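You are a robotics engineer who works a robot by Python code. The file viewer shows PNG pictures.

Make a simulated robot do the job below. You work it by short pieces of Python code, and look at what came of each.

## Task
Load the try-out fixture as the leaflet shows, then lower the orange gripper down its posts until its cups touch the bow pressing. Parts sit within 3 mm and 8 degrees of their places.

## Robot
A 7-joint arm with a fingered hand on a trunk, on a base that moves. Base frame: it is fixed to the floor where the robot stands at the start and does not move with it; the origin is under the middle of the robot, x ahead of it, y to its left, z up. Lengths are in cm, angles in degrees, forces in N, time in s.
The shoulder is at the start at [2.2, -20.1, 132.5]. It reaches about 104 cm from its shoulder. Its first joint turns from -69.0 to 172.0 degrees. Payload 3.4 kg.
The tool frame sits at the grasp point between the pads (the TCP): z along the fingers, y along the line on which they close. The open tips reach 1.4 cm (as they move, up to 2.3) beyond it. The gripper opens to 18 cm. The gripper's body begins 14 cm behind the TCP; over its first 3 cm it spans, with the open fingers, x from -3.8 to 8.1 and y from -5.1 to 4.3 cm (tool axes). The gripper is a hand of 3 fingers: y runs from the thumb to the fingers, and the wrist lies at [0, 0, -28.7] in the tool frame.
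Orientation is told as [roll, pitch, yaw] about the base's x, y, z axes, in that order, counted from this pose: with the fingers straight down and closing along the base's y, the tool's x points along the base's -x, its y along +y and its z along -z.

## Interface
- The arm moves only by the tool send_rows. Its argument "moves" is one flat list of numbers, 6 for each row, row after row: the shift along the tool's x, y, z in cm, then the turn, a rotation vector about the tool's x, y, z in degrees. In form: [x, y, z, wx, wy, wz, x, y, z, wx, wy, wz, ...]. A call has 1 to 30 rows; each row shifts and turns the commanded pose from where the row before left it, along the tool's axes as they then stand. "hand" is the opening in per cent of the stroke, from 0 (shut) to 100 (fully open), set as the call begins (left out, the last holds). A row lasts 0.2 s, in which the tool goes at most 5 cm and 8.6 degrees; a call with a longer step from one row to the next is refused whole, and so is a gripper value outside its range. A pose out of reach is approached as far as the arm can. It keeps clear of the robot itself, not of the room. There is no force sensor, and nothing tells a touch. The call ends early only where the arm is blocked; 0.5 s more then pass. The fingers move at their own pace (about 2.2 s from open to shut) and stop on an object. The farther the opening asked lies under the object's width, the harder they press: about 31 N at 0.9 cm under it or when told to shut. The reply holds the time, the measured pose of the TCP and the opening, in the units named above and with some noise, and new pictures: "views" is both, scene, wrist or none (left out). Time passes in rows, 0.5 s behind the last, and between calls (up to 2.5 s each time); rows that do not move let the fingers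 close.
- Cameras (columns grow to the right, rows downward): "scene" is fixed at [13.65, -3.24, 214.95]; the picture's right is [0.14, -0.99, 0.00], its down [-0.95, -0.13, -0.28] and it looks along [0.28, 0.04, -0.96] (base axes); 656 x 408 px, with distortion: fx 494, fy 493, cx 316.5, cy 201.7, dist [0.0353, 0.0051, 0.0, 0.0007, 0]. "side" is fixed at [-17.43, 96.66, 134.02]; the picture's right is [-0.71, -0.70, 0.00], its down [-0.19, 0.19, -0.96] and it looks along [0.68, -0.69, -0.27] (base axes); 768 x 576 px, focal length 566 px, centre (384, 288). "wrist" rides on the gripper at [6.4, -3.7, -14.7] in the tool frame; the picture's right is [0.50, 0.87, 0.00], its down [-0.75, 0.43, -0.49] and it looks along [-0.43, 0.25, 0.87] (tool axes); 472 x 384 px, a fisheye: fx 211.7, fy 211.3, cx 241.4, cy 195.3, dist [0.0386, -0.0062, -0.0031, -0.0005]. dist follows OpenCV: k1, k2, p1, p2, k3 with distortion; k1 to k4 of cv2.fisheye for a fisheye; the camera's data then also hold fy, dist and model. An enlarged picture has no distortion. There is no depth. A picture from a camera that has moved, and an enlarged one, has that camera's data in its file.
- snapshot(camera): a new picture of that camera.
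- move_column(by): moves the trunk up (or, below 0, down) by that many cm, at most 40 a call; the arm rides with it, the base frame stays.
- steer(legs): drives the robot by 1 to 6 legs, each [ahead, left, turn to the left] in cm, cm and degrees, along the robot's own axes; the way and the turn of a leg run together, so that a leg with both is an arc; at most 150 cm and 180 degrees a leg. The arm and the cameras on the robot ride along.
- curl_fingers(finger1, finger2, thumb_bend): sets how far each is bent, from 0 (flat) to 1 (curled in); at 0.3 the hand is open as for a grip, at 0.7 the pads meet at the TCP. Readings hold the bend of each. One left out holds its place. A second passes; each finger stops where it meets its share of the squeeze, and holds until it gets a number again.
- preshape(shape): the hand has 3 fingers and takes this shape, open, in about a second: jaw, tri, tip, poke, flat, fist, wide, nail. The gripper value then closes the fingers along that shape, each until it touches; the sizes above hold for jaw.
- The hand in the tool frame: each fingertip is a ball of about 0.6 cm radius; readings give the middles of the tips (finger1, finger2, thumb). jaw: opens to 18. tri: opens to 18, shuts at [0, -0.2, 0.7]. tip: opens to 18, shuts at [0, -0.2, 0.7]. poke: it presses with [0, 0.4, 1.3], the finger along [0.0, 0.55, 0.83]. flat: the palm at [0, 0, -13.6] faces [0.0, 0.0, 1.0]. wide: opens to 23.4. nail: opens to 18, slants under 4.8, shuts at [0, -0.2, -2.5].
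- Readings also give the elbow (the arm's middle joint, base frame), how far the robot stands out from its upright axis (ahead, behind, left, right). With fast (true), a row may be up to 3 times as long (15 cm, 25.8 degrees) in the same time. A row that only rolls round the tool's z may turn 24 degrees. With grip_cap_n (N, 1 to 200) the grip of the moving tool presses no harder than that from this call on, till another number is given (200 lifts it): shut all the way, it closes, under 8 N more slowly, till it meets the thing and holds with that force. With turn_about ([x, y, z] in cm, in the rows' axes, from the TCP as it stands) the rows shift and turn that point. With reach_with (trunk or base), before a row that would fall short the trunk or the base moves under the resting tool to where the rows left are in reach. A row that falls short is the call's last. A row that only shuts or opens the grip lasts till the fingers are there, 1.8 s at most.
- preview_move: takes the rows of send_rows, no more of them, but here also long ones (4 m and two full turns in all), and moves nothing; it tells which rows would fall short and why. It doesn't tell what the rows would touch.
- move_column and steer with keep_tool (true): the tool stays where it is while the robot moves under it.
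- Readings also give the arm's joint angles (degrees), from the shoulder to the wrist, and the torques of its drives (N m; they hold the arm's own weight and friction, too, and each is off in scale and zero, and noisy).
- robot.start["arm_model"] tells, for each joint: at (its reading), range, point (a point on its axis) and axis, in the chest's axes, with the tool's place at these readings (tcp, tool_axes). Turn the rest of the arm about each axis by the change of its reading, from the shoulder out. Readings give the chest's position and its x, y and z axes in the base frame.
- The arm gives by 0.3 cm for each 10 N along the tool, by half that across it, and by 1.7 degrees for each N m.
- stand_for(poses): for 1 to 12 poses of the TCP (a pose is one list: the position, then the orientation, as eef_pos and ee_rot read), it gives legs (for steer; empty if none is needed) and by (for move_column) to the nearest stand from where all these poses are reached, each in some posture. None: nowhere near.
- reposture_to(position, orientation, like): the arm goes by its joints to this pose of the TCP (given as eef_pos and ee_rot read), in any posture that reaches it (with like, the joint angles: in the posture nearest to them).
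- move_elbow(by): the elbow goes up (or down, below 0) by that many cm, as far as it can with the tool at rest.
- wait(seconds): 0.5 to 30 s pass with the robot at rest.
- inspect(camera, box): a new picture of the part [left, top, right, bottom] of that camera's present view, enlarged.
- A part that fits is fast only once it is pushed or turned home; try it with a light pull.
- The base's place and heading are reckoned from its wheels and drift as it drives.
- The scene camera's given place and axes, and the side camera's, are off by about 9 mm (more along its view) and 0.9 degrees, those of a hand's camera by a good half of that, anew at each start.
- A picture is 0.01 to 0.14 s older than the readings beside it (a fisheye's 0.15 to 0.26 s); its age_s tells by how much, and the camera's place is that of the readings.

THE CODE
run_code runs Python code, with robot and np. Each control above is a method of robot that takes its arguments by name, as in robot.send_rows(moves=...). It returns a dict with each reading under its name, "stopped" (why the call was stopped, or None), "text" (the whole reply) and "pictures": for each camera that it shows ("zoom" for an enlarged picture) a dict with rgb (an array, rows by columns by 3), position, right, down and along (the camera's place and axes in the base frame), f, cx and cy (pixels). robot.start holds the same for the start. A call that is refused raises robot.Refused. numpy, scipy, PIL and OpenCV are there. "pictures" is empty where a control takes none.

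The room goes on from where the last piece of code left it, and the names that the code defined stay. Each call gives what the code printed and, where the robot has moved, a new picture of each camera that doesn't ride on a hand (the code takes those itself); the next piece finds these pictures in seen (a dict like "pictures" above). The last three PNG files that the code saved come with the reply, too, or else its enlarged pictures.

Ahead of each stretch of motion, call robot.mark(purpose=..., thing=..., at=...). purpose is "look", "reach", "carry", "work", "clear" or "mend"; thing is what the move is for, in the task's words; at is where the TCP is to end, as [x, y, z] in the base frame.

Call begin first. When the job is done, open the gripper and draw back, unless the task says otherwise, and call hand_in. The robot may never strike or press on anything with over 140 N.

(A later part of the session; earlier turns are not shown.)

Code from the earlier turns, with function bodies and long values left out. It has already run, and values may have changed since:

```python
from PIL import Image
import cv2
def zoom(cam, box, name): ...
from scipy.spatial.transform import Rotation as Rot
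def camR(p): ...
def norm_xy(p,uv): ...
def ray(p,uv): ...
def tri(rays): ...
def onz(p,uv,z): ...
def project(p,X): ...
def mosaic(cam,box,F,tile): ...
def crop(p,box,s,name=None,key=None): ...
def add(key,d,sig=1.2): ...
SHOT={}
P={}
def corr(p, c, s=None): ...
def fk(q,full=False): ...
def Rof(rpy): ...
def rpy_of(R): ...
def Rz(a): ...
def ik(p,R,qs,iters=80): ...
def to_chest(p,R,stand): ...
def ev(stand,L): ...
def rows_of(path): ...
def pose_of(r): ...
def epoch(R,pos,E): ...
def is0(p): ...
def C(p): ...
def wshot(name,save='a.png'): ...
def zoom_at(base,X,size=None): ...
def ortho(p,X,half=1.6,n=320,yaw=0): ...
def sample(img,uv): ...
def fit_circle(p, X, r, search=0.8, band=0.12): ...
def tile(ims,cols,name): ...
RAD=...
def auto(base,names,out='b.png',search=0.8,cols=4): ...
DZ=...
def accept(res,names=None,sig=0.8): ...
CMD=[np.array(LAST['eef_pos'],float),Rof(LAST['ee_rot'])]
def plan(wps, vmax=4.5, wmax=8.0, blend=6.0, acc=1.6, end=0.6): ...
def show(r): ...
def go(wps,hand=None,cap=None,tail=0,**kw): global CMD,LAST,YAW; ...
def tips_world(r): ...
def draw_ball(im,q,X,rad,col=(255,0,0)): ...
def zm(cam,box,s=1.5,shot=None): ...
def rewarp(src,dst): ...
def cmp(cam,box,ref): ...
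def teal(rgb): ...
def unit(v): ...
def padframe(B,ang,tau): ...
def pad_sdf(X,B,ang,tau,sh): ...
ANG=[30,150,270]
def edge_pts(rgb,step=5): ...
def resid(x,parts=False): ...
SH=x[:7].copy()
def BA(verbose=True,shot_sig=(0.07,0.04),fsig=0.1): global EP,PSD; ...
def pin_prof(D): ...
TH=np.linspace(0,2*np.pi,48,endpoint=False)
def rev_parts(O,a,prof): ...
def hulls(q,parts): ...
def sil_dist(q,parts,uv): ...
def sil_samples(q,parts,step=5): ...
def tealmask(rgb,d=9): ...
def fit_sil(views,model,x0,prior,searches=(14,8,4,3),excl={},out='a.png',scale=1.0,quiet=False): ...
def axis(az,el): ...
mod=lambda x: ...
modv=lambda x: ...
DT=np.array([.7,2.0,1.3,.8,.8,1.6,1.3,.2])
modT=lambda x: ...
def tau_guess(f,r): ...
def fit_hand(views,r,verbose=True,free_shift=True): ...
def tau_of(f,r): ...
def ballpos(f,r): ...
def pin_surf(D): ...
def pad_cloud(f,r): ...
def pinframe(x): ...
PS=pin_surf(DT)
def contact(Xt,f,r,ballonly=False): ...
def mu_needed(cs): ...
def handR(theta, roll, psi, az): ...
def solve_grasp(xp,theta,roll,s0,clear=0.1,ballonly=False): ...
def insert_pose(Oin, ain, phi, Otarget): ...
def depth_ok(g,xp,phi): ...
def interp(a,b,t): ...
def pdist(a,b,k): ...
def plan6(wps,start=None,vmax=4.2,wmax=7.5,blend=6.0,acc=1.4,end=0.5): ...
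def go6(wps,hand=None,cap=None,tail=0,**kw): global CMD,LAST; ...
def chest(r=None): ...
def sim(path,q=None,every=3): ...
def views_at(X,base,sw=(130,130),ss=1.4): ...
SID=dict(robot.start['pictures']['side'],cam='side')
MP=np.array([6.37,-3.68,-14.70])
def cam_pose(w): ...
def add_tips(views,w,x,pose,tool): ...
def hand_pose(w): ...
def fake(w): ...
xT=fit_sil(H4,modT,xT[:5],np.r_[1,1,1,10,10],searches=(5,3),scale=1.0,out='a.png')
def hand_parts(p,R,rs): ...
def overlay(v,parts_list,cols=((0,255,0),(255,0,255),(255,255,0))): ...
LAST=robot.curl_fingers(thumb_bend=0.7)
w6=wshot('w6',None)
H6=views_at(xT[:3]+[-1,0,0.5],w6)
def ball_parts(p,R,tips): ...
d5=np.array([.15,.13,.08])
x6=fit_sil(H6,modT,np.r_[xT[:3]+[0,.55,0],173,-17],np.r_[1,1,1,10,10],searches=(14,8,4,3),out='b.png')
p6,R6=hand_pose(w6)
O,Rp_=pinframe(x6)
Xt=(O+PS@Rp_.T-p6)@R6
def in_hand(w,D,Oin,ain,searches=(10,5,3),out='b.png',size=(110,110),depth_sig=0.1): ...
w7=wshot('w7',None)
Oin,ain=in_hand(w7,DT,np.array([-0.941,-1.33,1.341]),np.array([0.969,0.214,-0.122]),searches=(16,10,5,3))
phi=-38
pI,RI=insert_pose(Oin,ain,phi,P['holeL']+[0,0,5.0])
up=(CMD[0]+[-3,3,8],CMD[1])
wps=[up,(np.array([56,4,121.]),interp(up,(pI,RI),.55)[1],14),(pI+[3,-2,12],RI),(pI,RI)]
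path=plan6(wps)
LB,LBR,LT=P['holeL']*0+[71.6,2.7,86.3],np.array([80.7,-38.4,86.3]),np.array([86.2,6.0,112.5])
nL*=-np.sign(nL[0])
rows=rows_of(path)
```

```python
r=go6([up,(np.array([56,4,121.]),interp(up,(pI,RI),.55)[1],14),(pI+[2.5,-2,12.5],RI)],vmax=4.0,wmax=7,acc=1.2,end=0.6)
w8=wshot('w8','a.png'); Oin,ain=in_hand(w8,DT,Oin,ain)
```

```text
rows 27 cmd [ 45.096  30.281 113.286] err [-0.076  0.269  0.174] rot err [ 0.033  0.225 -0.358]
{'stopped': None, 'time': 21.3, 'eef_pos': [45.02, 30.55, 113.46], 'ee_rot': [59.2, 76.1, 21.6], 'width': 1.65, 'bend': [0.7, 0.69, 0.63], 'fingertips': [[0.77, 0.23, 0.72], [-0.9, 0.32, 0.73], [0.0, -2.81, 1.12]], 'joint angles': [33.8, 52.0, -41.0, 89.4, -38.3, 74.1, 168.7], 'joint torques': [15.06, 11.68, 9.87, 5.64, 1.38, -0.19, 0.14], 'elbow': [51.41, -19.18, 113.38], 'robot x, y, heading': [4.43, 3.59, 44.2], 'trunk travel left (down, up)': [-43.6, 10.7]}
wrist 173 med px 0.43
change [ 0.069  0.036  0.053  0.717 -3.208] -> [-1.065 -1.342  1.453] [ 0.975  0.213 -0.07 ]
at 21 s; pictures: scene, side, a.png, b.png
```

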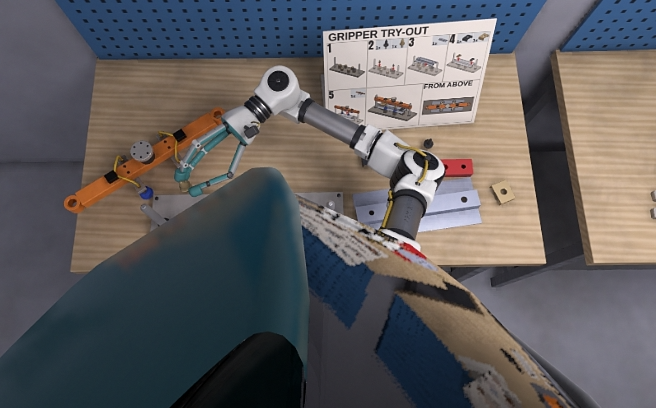

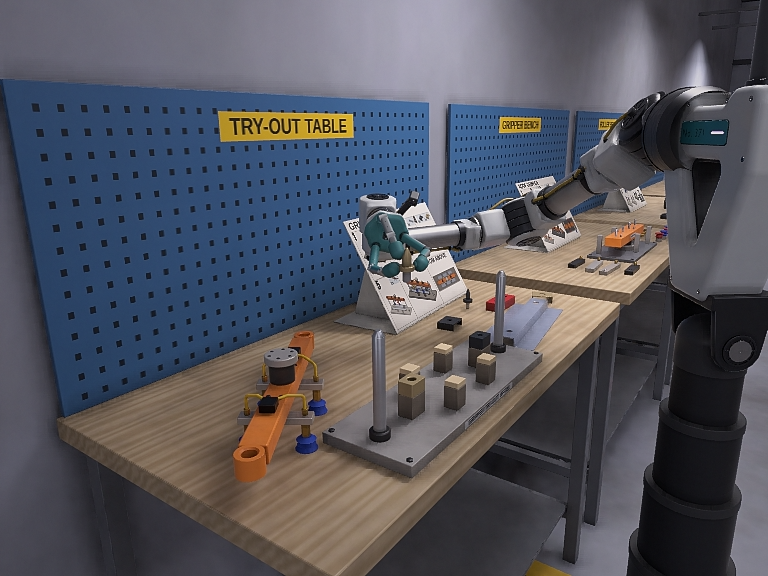

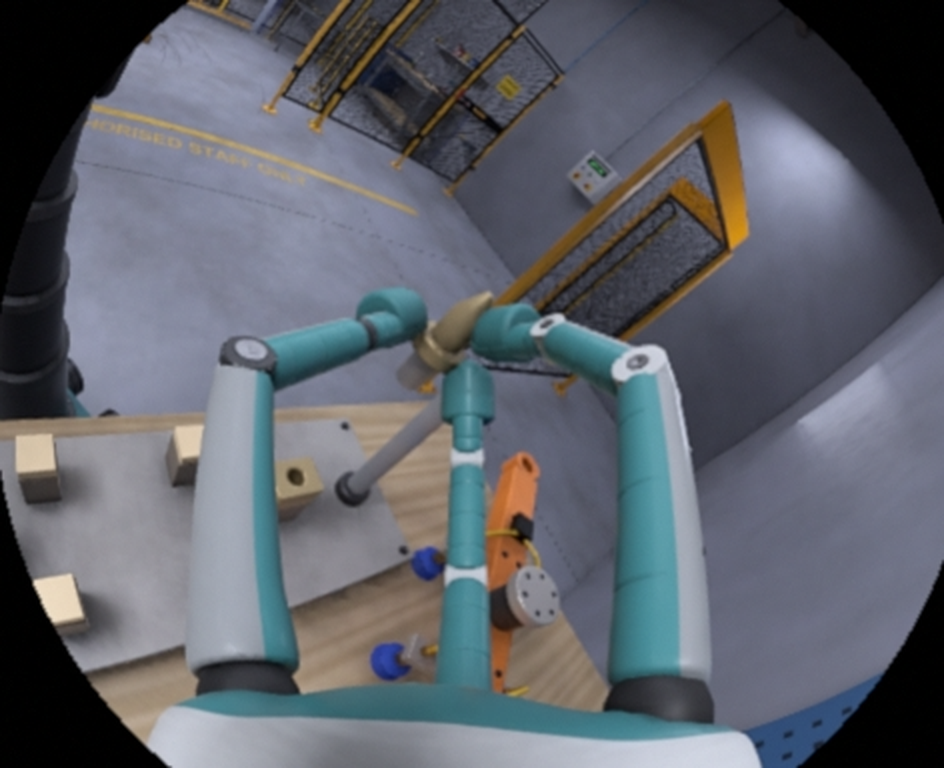

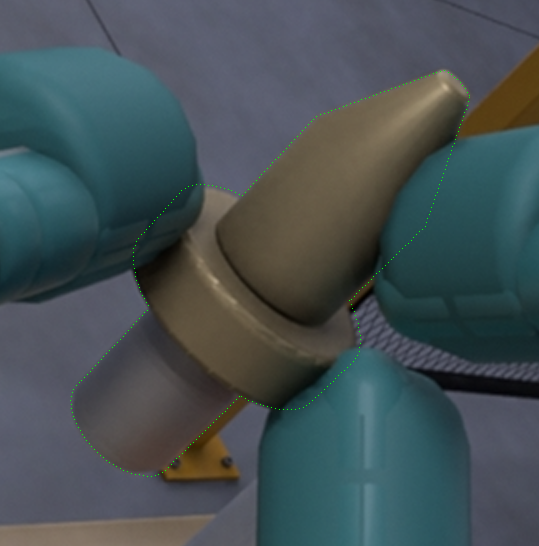

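```python
def family(p,R,q,dirn,n=14,step=4):
    c,A=chest(); out=[]; q=np.array(q,float); pc,Rc=A.T@(p-c),A.T@R
    for k in range(n):
        for it in range(40):
            t,Rt,pts,axs=fk(q,True); e=np.r_[pc-t,30*Rot.from_matrix(Rc@Rt.T).as_rotvec()]
            J=np.vstack([np.cross(axs,t-pts).T,30*axs.T]); dq=np.linalg.pinv(J,1e-3)@e; q=q+np.degrees(dq)*min(1,0.2/max(np.abs(dq).max(),1e-9))
        el=c+A@pts[3]; wr=p-28.7*R[:,2]; sh=c+A@pts[1]
        seg=np.vstack([el+(wr-el)*np.linspace(0,1,30)[:,None],sh+(el-sh)*np.linspace(0,1,30)[:,None]])
        dp=min(np.linalg.norm(x-np.r_[P['postR'][:2],min(x[2],105.5)]) for x in seg)
        print(np.round(q),'el',el.round(0),'post %.1f'%dp,'ax6',(A@axs[5]).round(2))
        nul=np.linalg.svd(J)[2][-1]; dz=np.sum(np.cross(axs[:3],pts[3]-pts[:3])[:,2]*nul[:3]); q=q+dirn*np.sign(dz)*nul*step*3
    return q
p8,R8=hand_pose(w8); print('here'); family(p8,R8,LAST['joint angles'],1,9)
pI,RI=insert_pose(Oin,ain,phi,P['holeL']+[0,0,0.5]); print('inserted',pI); family(pI,RI,LAST['joint angles'],1,10)
print(LAST['text'])
za=zoom('side',[340,170,580,300],'a.png')
```

```text
here
[ 33.  52. -41.  89. -38.  75. 168.] el [ 51. -19. 113.] post 15.8 ax6 [-0.1   0.08  0.99]
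[ 37.  56. -49.  90. -32.  72. 164.] el [ 53. -20. 116.] post 17.3 ax6 [-0.06  0.13  0.99]
[ 42.  59. -57.  91. -28.  70. 161.] el [ 53. -20. 118.] post 18.6 ax6 [-0.02  0.18  0.98]
[ 48.  61. -65.  92. -23.  68. 157.] el [ 54. -21. 120.] post 19.7 ax6 [0.02 0.23 0.97]
[ 54.  62. -74.  92. -18.  66. 154.] el [ 55. -21. 121.] post 20.6 ax6 [0.06 0.27 0.96]
[ 60.  64. -82.  93. -14.  65. 150.] el [ 55. -21. 123.] post 21.5 ax6 [0.1  0.31 0.94]
[ 66.  64. -91.  94. -10.  64. 147.] el [ 56. -21. 125.] post 22.2 ax6 [0.13 0.35 0.93]
[  72.   64. -100.   95.   -6.   63.  144.] el [ 56. -20. 127.] post 22.9 ax6 [0.17 0.39 0.9 ]
[  79.   64. -108.   96.   -2.   63.  140.] el [ 57. -20. 128.] post 23.5 ax6 [0.2  0.43 0.88]
inserted [42.674 32.226 96.308]
[ 26.  41. -46.  70. -40.  79. 148.] el [ 47. -15. 106.] post 8.2 ax6 [0.16 0.31 0.94]
[ 29.  43. -54.  71. -34.  76. 145.] el [ 48. -16. 108.] post 9.2 ax6 [0.19 0.35 0.92]
[ 33.  46. -62.  73. -28.  73. 141.] el [ 50. -16. 110.] post 10.1 ax6 [0.22 0.39 0.89]
[ 37.  48. -70.  74. -22.  71. 138.] el [ 51. -16. 111.] post 10.9 ax6 [0.26 0.43 0.86]
[ 42.  49. -79.  75. -16.  70. 134.] el [ 52. -16. 113.] post 11.7 ax6 [0.29 0.47 0.83]
[ 47.  51. -87.  76. -11.  68. 131.] el [ 53. -15. 115.] post 12.6 ax6 [0.33 0.51 0.8 ]
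[ 52.  51. -95.  77.  -5.  67. 127.] el [ 54. -15. 116.] post 13.3 ax6 [0.36 0.55 0.76]
[  57.   51. -104.   78.    0.   67.  123.] el [ 55. -14. 118.] post 14.1 ax6 [0.39 0.58 0.71]
[  63.   51. -112.   79.    6.   67.  119.] el [ 56. -13. 120.] post 14.8 ax6 [0.42 0.62 0.66]
[  68.   50. -120.   80.   11.   67.  115.] el [ 57. -12. 121.] post 15.6 ax6 [0.45 0.65 0.61]
time: 21.3
eef_pos: [45.02, 30.55, 113.46]
ee_rot: [59.2, 76.1, 21.6]
width: 1.65
shape: fingers
bend: [0.7, 0.69, 0.63]
fingertips: [[0.77, 0.23, 0.72], [-0.9, 0.32, 0.73], [0.0, -2.81, 1.12]]
joint angles: [33.8, 52.0, -41.0, 89.4, -38.3, 74.1, 168.7]
joint torques: [15.06, 11.68, 9.87, 5.64, 1.38, -0.19, 0.14]
elbow: [51.41, -19.18, 113.38]
joints allow a turn about the tool's z of: [10.0, -360.0]
trunk travel left (down, up): [-43.6, 10.7]
robot x, y, heading: [4.43, 3.59, 44.2]
stands out: [56.4, 27.7, 26.8, 58.1]
chest position: [5.08, 3.33, 133.07]
chest axes: [[0.7173, 0.6967, -0.0089], [-0.6967, 0.7173, 0.0052], [0.01, 0.0025, 0.9999]]
a.png (576, 768, 3) {'position': array([-17.43,  96.66, 134.02]), 'right': array([-0.711, -0.703,  0.   ]), 'down': array([-0.187,  0.189, -0.964]), 'along': array([ 0.678, -0.685, -0.265]), 'f': 1812.6, 'cx': 140.8, 'cy': 457.6, 'age_s': 0.05}
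at 21 s; pictures: a.png
```

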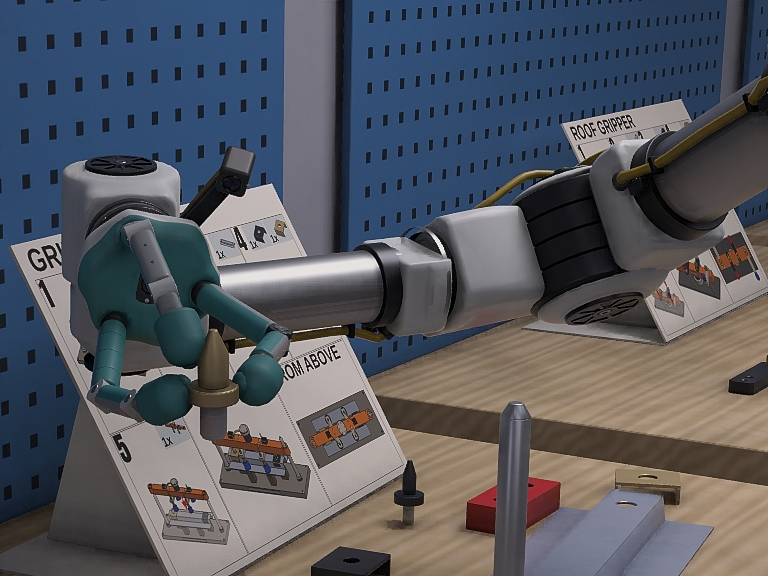

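```python
def arm_line(q):
    c,A=chest(); t,Rt,pts,axs=fk(q,True); w=pts[4]+axs[4]*((pts[5]-pts[4])@axs[4]); e2=pts[4]+axs[4]*((pts[3]-pts[4])@axs[4])
    return np.array([c+A@x for x in (pts[1],pts[3],e2,pts[4],w,pts[5])])
def clearance(q):
    L=arm_line(q); seg=np.vstack([a+(b-a)*np.linspace(0,1,15)[:,None] for a,b in zip(L[:-1],L[1:])])
    return min(np.linalg.norm(x-np.r_[P[k][:2],min(x[2],105.5)]) for x in seg for k in ('postR','postL')),seg[:,2].min()
def family(p,R,q,dirn,n=14,step=4):
    c,A=chest(); q=np.array(q,float); pc,Rc=A.T@(p-c),A.T@R
    for k in range(n):
        for it in range(40):
            t,Rt,pts,axs=fk(q,True); e=np.r_[pc-t,30*Rot.from_matrix(Rc@Rt.T).as_rotvec()]
            J=np.vstack([np.cross(axs,t-pts).T,30*axs.T]); dq=np.linalg.pinv(J,1e-3)@e; q=q+np.degrees(dq)*min(1,0.2/max(np.abs(dq).max(),1e-9))
        print(np.round(q),'el',(c+A@pts[3]).round(0),'post %.1f  lowest %.1f'%clearance(q))
        nul=np.linalg.svd(J)[2][-1]; dz=np.sum(np.cross(axs[:3],pts[3]-pts[:3])[:,2]*nul[:3]); q=q+dirn*np.sign(dz)*nul*step*3
print(arm_line(np.array(LAST['joint angles'])).round(1),clearance(np.array(LAST['joint angles'])))
for ph in (-38,-25):
    pI,RI=insert_pose(Oin,ain,ph,P['holeL']+[0,0,0.5]); print(ph); family(pI,RI,LAST['joint angles'],1,8,7)
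```

```text
[[ 19.9  -9.2 133.1]
 [ 51.6 -18.9 113.3]
 [ 54.1 -20.  111.6]
 [ 58.5  -9.5 111.4]
 [ 67.7  12.8 110.8]
 [ 67.   13.3 117.4]] (np.float64(15.798083134441276), np.float64(110.81860692582353))
-38
[ 26.  41. -46.  70. -40.  79. 148.] el [ 47. -15. 106.] post 9.8  lowest 92.1
[ 32.  45. -60.  72. -30.  74. 142.] el [ 50. -16. 109.] post 11.5  lowest 92.3
[ 40.  49. -74.  74. -19.  71. 136.] el [ 52. -16. 112.] post 12.7  lowest 92.7
[ 48.  51. -89.  76.  -9.  68. 130.] el [ 54. -15. 115.] post 13.7  lowest 93.1
[  57.   51. -104.   78.    0.   67.  123.] el [ 55. -14. 118.] post 14.4  lowest 93.6
[  67.   50. -118.   80.   10.   67.  116.] el [ 56. -13. 121.] post 15.1  lowest 94.2
[  75.   48. -132.   82.   20.   67.  109.] el [ 57. -10. 124.] post 15.7  lowest 94.8
[  83.   43. -146.   84.   30.   70.  102.] el [ 58.  -7. 127.] post 16.3  lowest 95.6
-25
[ 37.  34. -53.  55. -43.  95. 145.] el [ 49.  -8. 107.] post 7.3  lowest 92.2
[ 43.  37. -67.  57. -32.  91. 140.] el [ 51.  -8. 110.] post 9.7  lowest 92.4
[ 49.  40. -83.  59. -21.  87. 135.] el [ 53.  -8. 113.] post 12.0  lowest 92.7
[ 57.  41. -98.  61. -10.  85. 130.] el [ 54.  -8. 116.] post 14.3  lowest 93.1
[  64.   41. -113.   63.   -0.   83.  124.] el [ 56.  -7. 118.] post 16.1  lowest 93.6
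[  72.   39. -128.   65.   10.   83.  117.] el [ 56.  -5. 121.] post 17.7  lowest 94.1
[  79.   36. -142.   67.   21.   84.  110.] el [ 57.  -2. 124.] post 19.1  lowest 94.7
[  85.   31. -156.   70.   32.   86.  103.] el [ 57.   1. 127.] post 20.4  lowest 95.5
at 21 s; pictures: none, as the robot has not moved
```

```python
LAST=robot.move_elbow(by=9); show(LAST)
BIAS=0.5*(np.array(w8['read']['eef_pos'])+cam_pose(w8)[0])-CMD[0]; RB=cam_pose(w8)[1]@CMD[1].T; print(BIAS,np.degrees(Rot.from_matrix(RB).as_rotvec()))
pI,RI=insert_pose(Oin,ain,-38,P['holeL']+[0,0,3.8])
if LAST['elbow'][2]>119 and not LAST['stopped']:
    r=go6([(pI-BIAS+[0,0,4],RB.T@RI),(pI-BIAS,RB.T@RI)],vmax=3,wmax=5,acc=1.0,end=0.4)
    print(clearance(np.array(LAST['joint angles'])))
    w9=wshot('w9','a.png')
```

```text
{'stopped': None, 'time': 22.8, 'eef_pos': [44.99, 30.54, 113.48], 'ee_rot': [59.4, 76.0, 21.8], 'width': 1.65, 'bend': [0.7, 0.69, 0.63], 'fingertips': [[0.77, 0.23, 0.72], [-0.9, 0.32, 0.73], [0.0, -2.81, 1.12]], 'joint angles': [55.6, 62.4, -76.1, 93.2, -17.8, 65.2, 153.4], 'joint torques': [16.23, 8.77, 10.35, 3.75, 1.17, 0.02, 0.15], 'elbow': [55.09, -20.61, 121.7], 'robot x, y, heading': [4.43, 3.59, 44.2], 'trunk travel left (down, up)': [-43.6, 10.7]}
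[-0.08   0.244  0.207] [-0.044  0.183 -0.394]
rows 9 cmd [42.754 31.983 99.401] err [-0.174  0.297  0.049] rot err [ 0.13  -0.001 -0.12 ]
{'stopped': None, 'time': 25.2, 'eef_pos': [42.58, 32.28, 99.45], 'ee_rot': [72.1, 76.8, 34.8], 'width': 1.65, 'bend': [0.7, 0.69, 0.63], 'fingertips': [[0.77, 0.23, 0.72], [-0.9, 0.32, 0.73], [0.0, -2.81, 1.12]], 'joint angles': [44.5, 51.9, -78.7, 80.1, -16.5, 67.2, 137.4], 'joint torques': [16.01, 8.86, 9.66, 3.95, 0.99, 0.42, 0.2], 'elbow': [52.9, -16.62, 114.61], 'robot x, y, heading': [4.43, 3.59, 44.2], 'trunk travel left (down, up)': [-43.6, 10.7]}
(np.float64(13.584038869328571), np.float64(95.98250860151597))
at 25 s; pictures: scene, side, a.png
```

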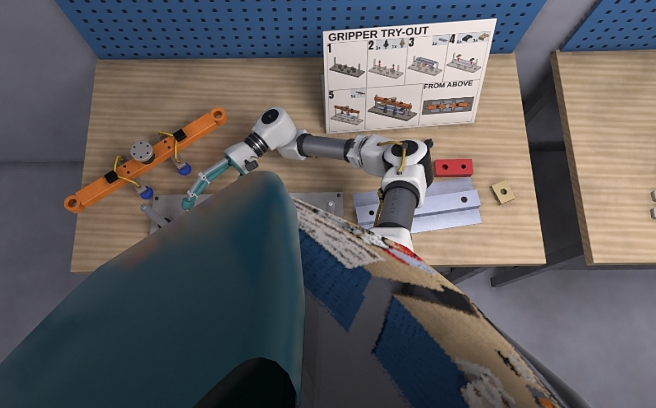

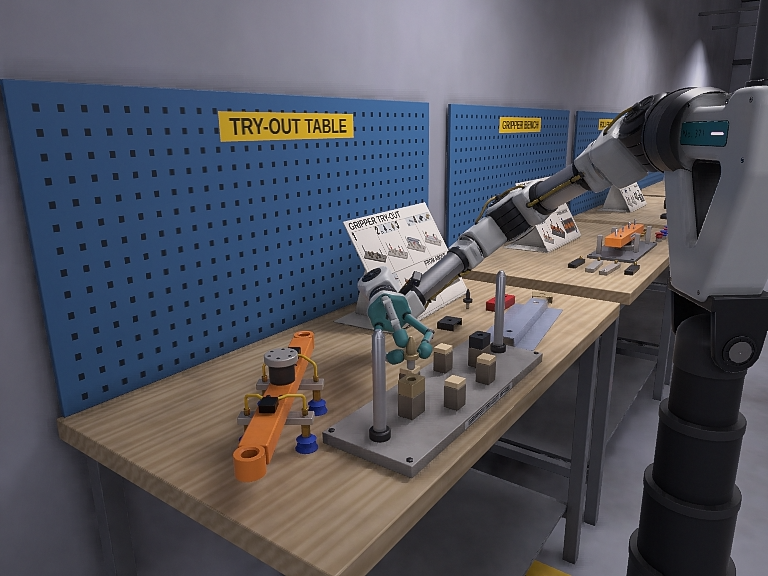

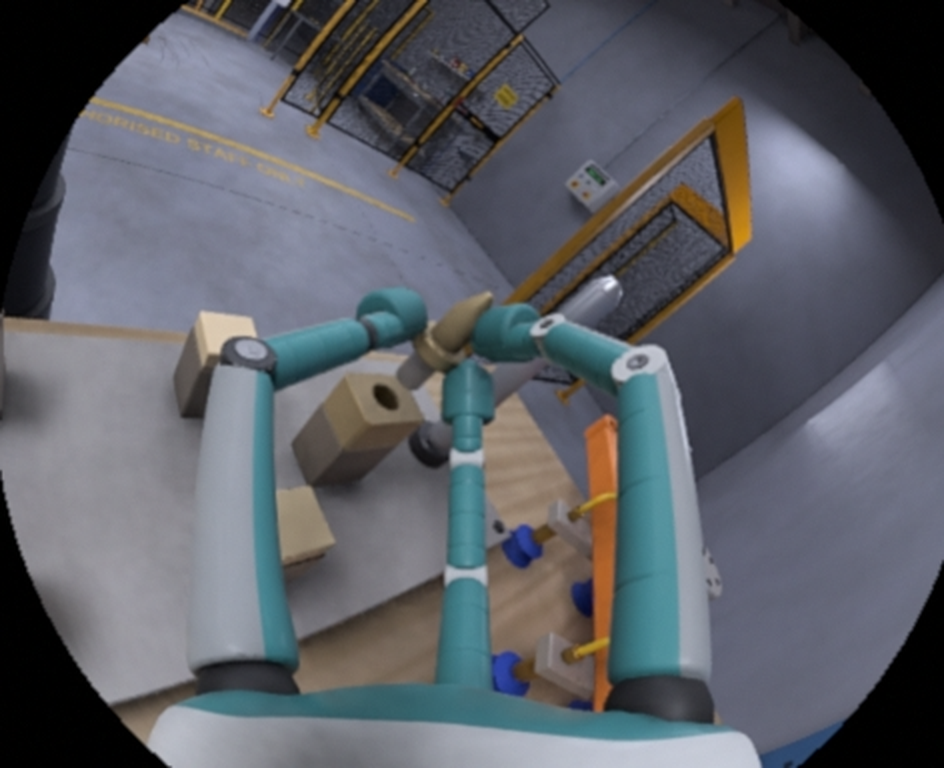

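```python
RAD.update(holeL=.84,holeR=.64)
p9,R9=hand_pose(w9)
zw=zoom_at(w9,P['holeL']+[0,0,2.5],(92,92)); vw=crop(zw,[0,0,472,472],2)
zs=zoom_at(SID,P['holeL']+[0,0,3],(80,60)); vs=crop(zs,[0,0,768,576],1.3)
def circ(X,r): return np.array(X)+r*np.c_[np.cos(TH),np.sin(TH),0*TH]
def box_edges(X,hx,hy,yaw):
    c=np.array([[hx,hy,0],[hx,-hy,0],[-hx,-hy,0],[-hx,hy,0],[hx,hy,0]])@Rz(yaw).T+X
    return np.vstack([a+(b-a)*np.linspace(0,1,30)[:,None] for a,b in zip(c[:-1],c[1:])])
def dots(im,v,X,col=(0,255,255)):
    for pp in project(C(v),X): cv2.circle(im,(int(pp[0]),int(pp[1])),0,col,-1)
    return im
FX=np.degrees(np.arctan2(*(P['postL']-P['postR'])[[1,0]]))-90
for v,fn in ((vw,'a'),(vs,'b')):
    im=overlay(v,[rev_parts(p9+R9@Oin,R9@ain,pin_prof(DT))]); dots(im,v,circ(P['holeL'],.85)); dots(im,v,box_edges(P['holeL'],1.5,2.0,FX))
    Image.fromarray(im).save(fn+'.png')
print(p9+R9@Oin,R9@ain,P['holeL'],FX)
```

```text
[40.992 32.083 98.088] [-0.003 -0.004  1.   ] [40.938 32.208 94.383] 8.459433807172488
at 25 s; pictures: a.png, b.png
```

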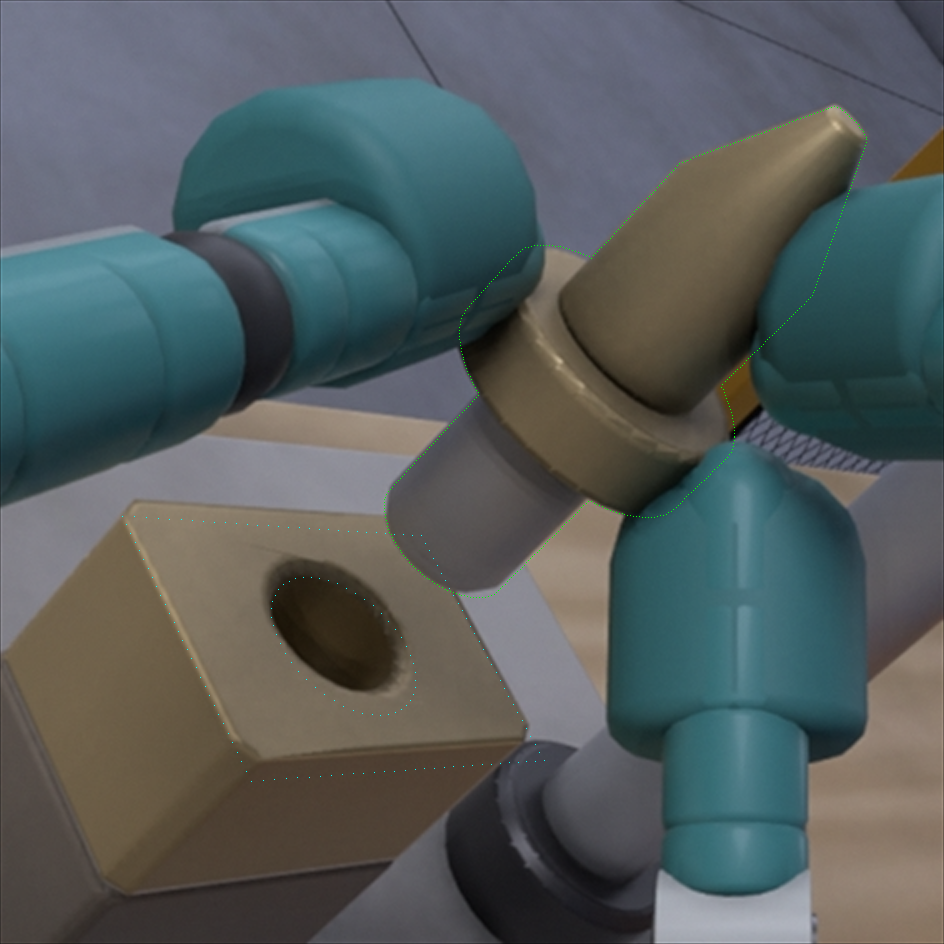

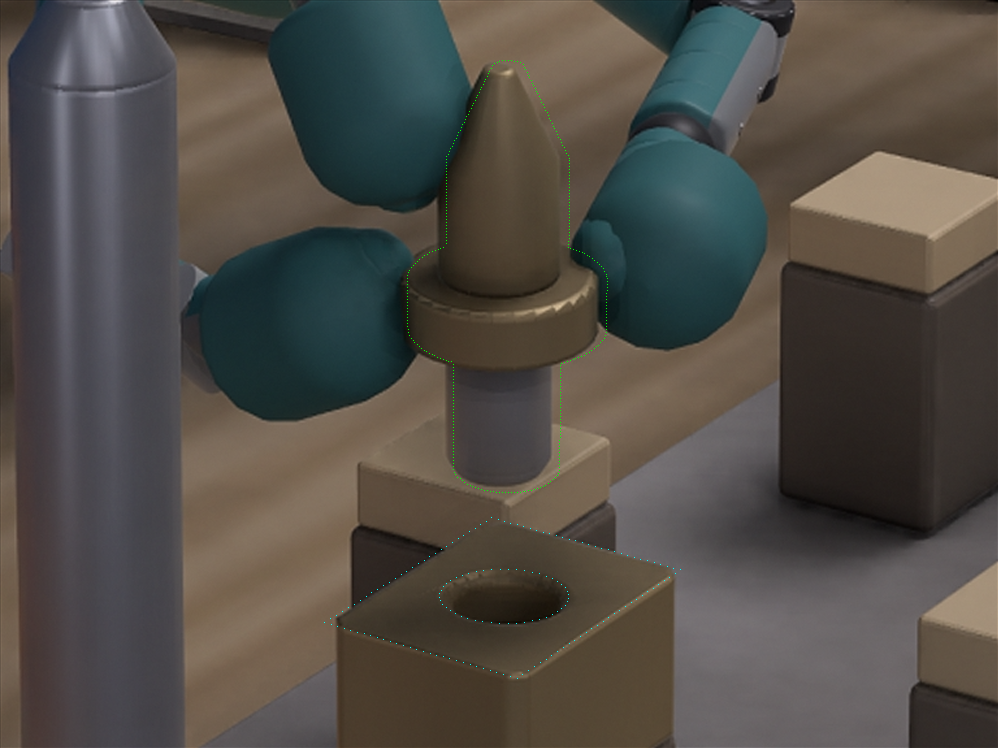

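```python
DZ['holeL']=-.03
r8=auto(w8,['holeL','boltFL','boltNL','ringA'],'c.png',search=0.8)
c9,rr9,e9=fit_circle(vw,P['holeL'],.84,0.6,0.1); print('hole in wrist',c9-P['holeL'],rr9,e9)
cs_,rrs,es=fit_circle(vs,P['holeL'],.85,0,0.1); print('hole in side',cs_-P['holeL'],rrs,es)
im=vw['rgb'].copy(); dots(im,vw,circ(c9,rr9),(255,0,0)); Image.fromarray(im[480:820,100:560]).resize((920,680)).save('a.png')
SHOT['w9']=np.r_[0,0,0,P['holeL']-c9]
def pin_prof(D):
    rs,Ls,Rc,Tc,rn,Ln,Lk,rt=D
    return [[(-Ls,rs-.1),(-Ls+.1,rs),(0,rs)],[(0,Rc-.06),(.06,Rc),(Tc-.06,Rc),(Tc,Rc-.06)],[(Tc,rn),(Tc+Ln,rn),(Tc+Ln+Lk,rt)]]
up_ax=lambda a,b:unit(np.array([np.radians(a),np.radians(b),1.]))
m=lambda x:rev_parts(x[:3],up_ax(x[3],x[4]),pin_prof(x[5:13]))
x9=fit_sil([vw,vs],m,np.r_[p9+R9@Oin+[.1,.15,0],0,0,DT],np.r_[1,1,1,10,10,[.02]*8],searches=(14,8,4,3),out='b.png'); print(x9)
print('offset',x9[:3]-P['holeL'])
```

```text
holeL d [ 0.583 -0.271] r 0.867 e 0.020
boltFL d [-0.869 -0.715] r 0.503 e 0.014
boltNL d [-0.422 -0.661] r 0.453 e 0.018
ringA d [-0.146  0.413] r 1.295 e 0.026
hole in wrist [-0.257  0.019  0.   ] 0.8444432981345901 0.007633182976836961
hole in side [-0.035 -0.018  0.   ] 0.8495526315960862 0.01082179593866853
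wrist 212 med px 0.29
side 143 med px 2.45
[41.208 32.076 98.053 -1.607  1.716  0.695  1.983  1.357  0.757  0.789  1.663  1.28   0.198]
offset [ 0.27  -0.132  3.67 ]
at 25 s; pictures: c.png, a.png, b.png
```

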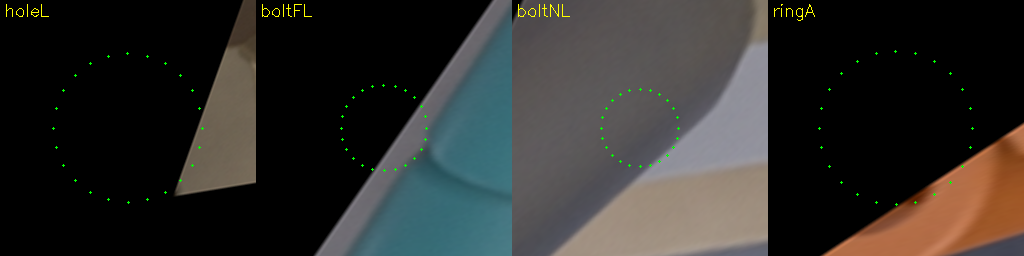

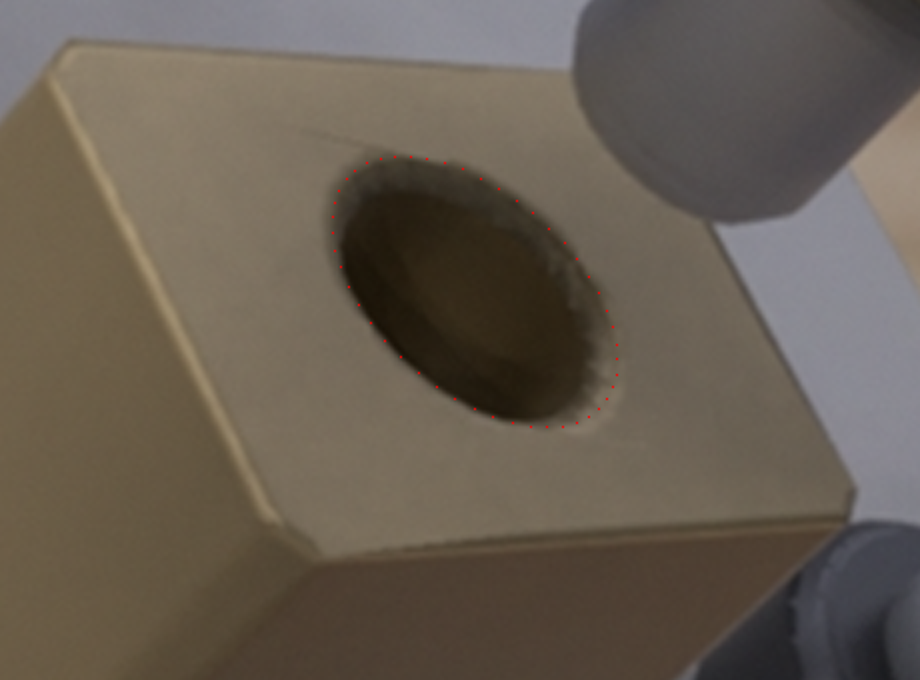

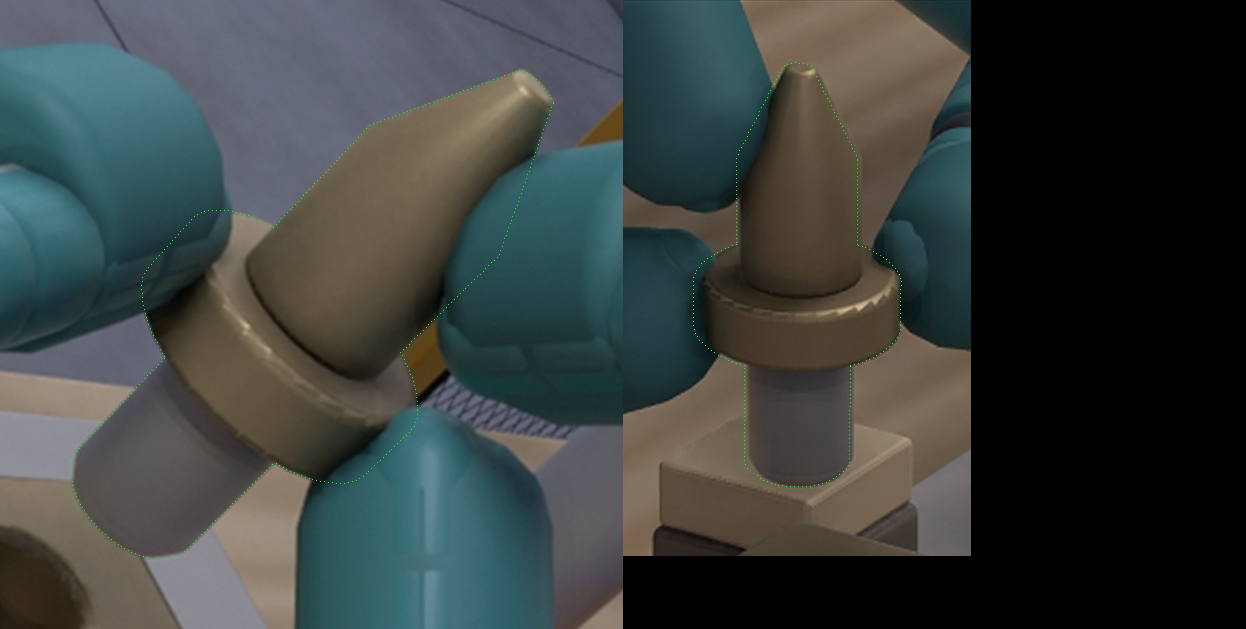

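```python
HL=cs_.copy(); SHOT['w9']=np.r_[0,0,0,HL-c9]
DT=np.array([.695,1.98,1.3,.8,.79,1.62,1.28,.2])
m=lambda x:rev_parts(x[:3],up_ax(x[3],x[4]),pin_prof(DT))
x9=fit_sil([vw,vs],m,x9[:5]+[-.03,-.02,0,0,0],np.r_[1,1,1,10,10],searches=(6,4,3),out='b.png'); print(x9,'offset',x9[:3]-HL)
def correct(x,target):
    # commanded pose that brings the pin origin to target, upright
    a=up_ax(x[3],x[4]); Q=Rot.from_rotvec(np.cross(a,[0,0,1.])).as_matrix(); p,R=CMD
    O_in=R.T@(x[:3]-HP)          # HP: true TCP
    return (p+(target-x[:3])-(Q@R@O_in-R@O_in),Q@R)
HP=hand_pose(w9)[0]
tg=correct(x9,HL+[0,0,2.35]); print(tg[0]-CMD[0])
r=go6([tg],vmax=.7,wmax=1.2,acc=.5,end=.2)
def check_pin(name,hole,D,x0,rad,out='b.png'):
    w=wshot(name,None)
    vw=crop(zoom_at(w,x0[:3]-[0,0,.6],(92,92)),[0,0,472,472],2); vs=crop(zoom_at(SID,x0[:3]-[0,0,.6],(80,60)),[0,0,768,576],1.3)
    c,rr,e=fit_circle(vw,hole,rad,0.45,0.1); print('hole in wrist',c-hole,rr,e); SHOT[name]=np.r_[0,0,0,hole-c]
    m=lambda x:rev_parts(x[:3],up_ax(x[3],x[4]),pin_prof(D))
    x=fit_sil([vw,vs],m,x0,np.r_[1,1,1,10,10],searches=(12,6,4,3),out='/tmp/x.png'); print(x,'offset',x[:3]-hole,'stub end',x[:3]-up_ax(x[3],x[4])*D[1]-hole)
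    ims=[dots(overlay(v,[m(x)]),v,circ(hole,rad),(255,0,0)) for v in (vw,vs)]
    Image.fromarray(ims[0]).save('a.png'); Image.fromarray(ims[1]).save('b.png'); return w,x,vw,vs
w10,x10,vw,vs=check_pin('w10',HL,DT,np.r_[HL+[0,0,2.35],0,0],.845)
```

```text
wrist 215 med px 0.27
side 147 med px 0.75
[41.177 32.054 98.051 -1.635  1.778] offset [ 0.274 -0.136  3.668]
[-0.233  0.091 -1.369]
rows 4 cmd [42.521 32.074 98.032] err [-0.131  0.396  0.118] rot err [-0.034  0.251 -0.04 ]
{'stopped': None, 'time': 26.4, 'eef_pos': [42.39, 32.47, 98.15], 'ee_rot': [83.0, 77.2, 45.5], 'width': 1.65, 'bend': [0.7, 0.69, 0.63], 'fingertips': [[0.77, 0.23, 0.72], [-0.9, 0.32, 0.73], [0.0, -2.81, 1.12]], 'joint angles': [42.6, 49.8, -78.5, 77.0, -14.8, 69.3, 134.5], 'joint torques': [15.78, 8.74, 8.99, 4.11, 0.96, 0.5, 0.16], 'elbow': [52.34, -15.9, 113.4], 'robot x, y, heading': [4.43, 3.59, 44.2], 'trunk travel left (down, up)': [-43.6, 10.7]}
hole in wrist [-0.053 -0.075  0.   ] 0.8357560438252545 0.005037482350121304
wrist 213 med px 0.27
side 150 med px 1.05
[40.909 32.292 96.852  0.69  -0.406] offset [0.007 0.102 2.469] stub end [-0.017  0.116  0.489]
at 26 s; pictures: scene, side, x.png, a.png, b.png
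```

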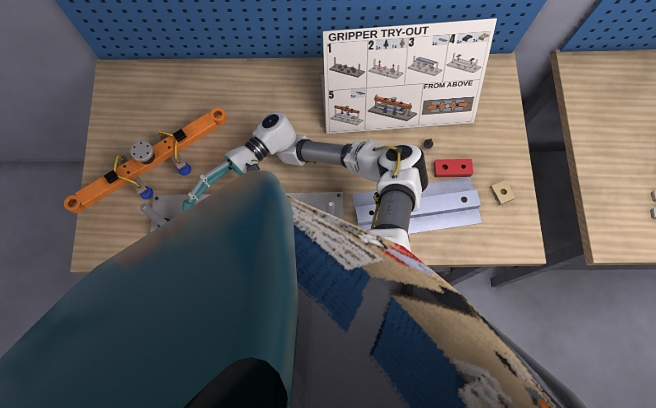

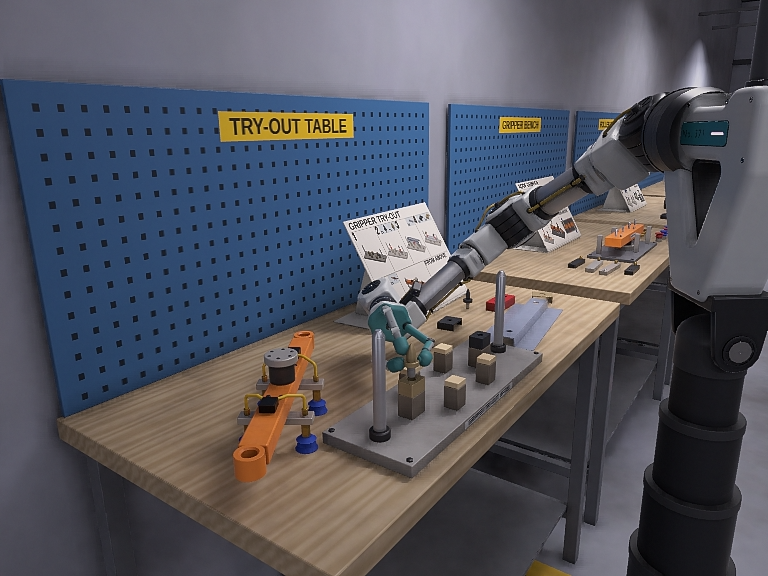

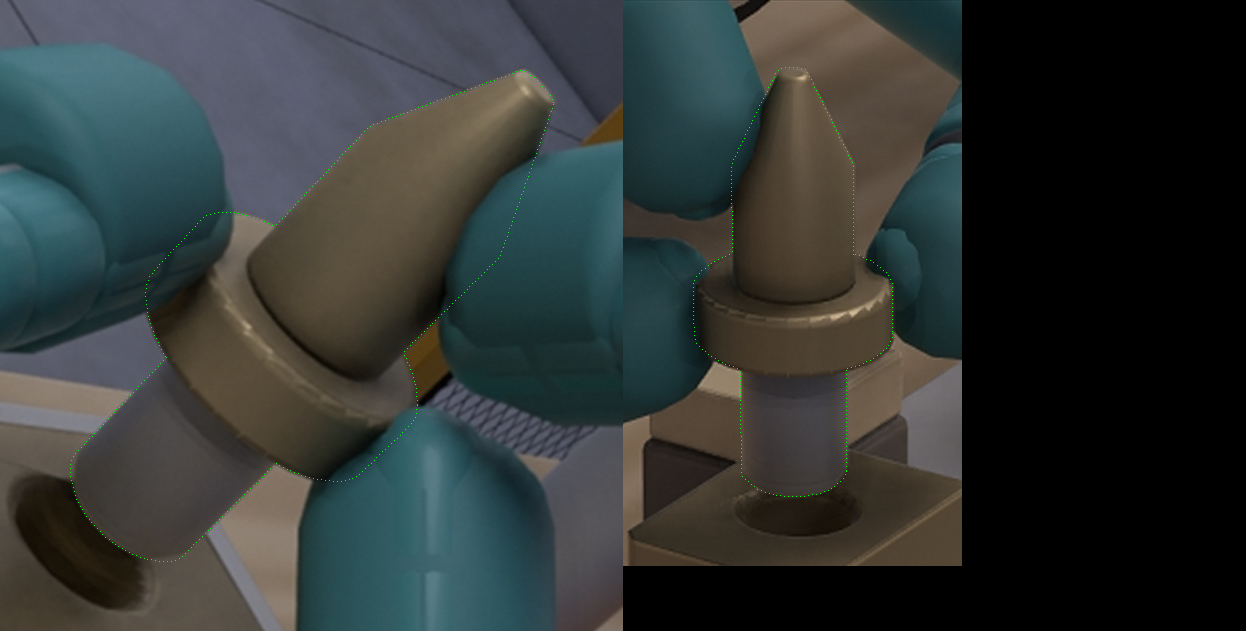

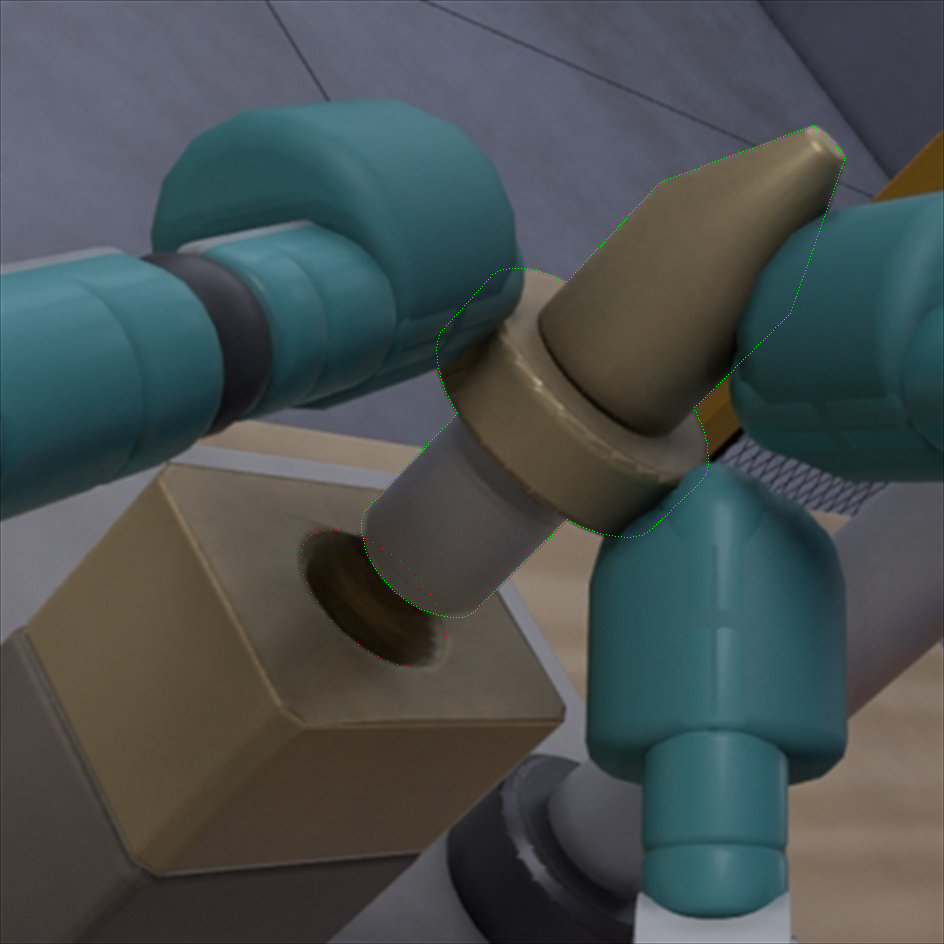

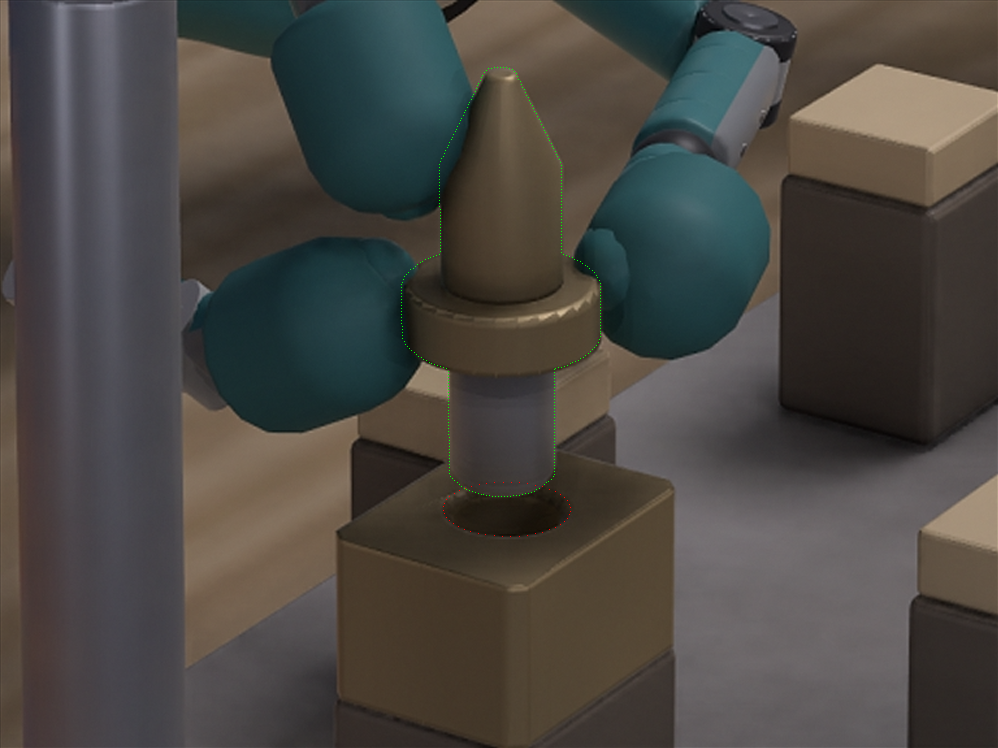

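```python
p,R=CMD; d=np.array([0.015,-0.11,0])
r=go6([(p+d+[0,0,-0.2],R,0.1),(p+d+[0,0,-1.5],R)],vmax=.35,wmax=1,acc=.35,end=.25)
w11=wshot('w11',None)
def look_pin(w,hole,D,x0,shift=None):
    vw=crop(zoom_at(w,x0[:3]+[0,0,.5],(92,92)),[0,0,472,472],2); vs=crop(zoom_at(SID,x0[:3]+[0,0,.5],(80,60)),[0,0,768,576],1.3)
    m=lambda x:rev_parts(x[:3],up_ax(x[3],x[4]),pin_prof(D)[1:])
    x=fit_sil([vs],m,x0,np.r_[.01,.01,1,1,1],searches=(14,8,4,3),out='/tmp/x.png'); print('side only',x,'offset',x[:3]-hole)
    Image.fromarray(vw['rgb']).save('a.png'); Image.fromarray(dots(overlay(vs,[m(x)]),vs,circ(hole,.85),(255,0,0))).save('b.png'); return x
x11=look_pin(w11,HL,DT,np.r_[HL+[0,0,0.97],0,0])
```

```text
rows 6 cmd [42.536 31.964 96.532] err [-0.066  0.446  0.158] rot err [ 0.022  0.165 -0.242]
{'stopped': None, 'time': 27.9, 'eef_pos': [42.47, 32.41, 96.69], 'ee_rot': [82.9, 77.1, 45.2], 'width': 1.64, 'bend': [0.7, 0.69, 0.63], 'fingertips': [[0.77, 0.23, 0.72], [-0.9, 0.32, 0.73], [0.0, -2.81, 1.12]], 'joint angles': [42.0, 48.7, -78.9, 74.7, -14.8, 70.3, 133.1], 'joint torques': [15.68, 8.57, 8.75, 4.01, 0.88, 0.48, 0.17], 'elbow': [52.29, -15.4, 112.56], 'robot x, y, heading': [4.43, 3.59, 44.2], 'trunk travel left (down, up)': [-43.6, 10.7]}
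side 106 med px 0.71
side only [40.906 32.193 95.302  0.365  1.04 ] offset [0.004 0.002 0.919]
at 28 s; pictures: scene, side, x.png, a.png, b.png
```

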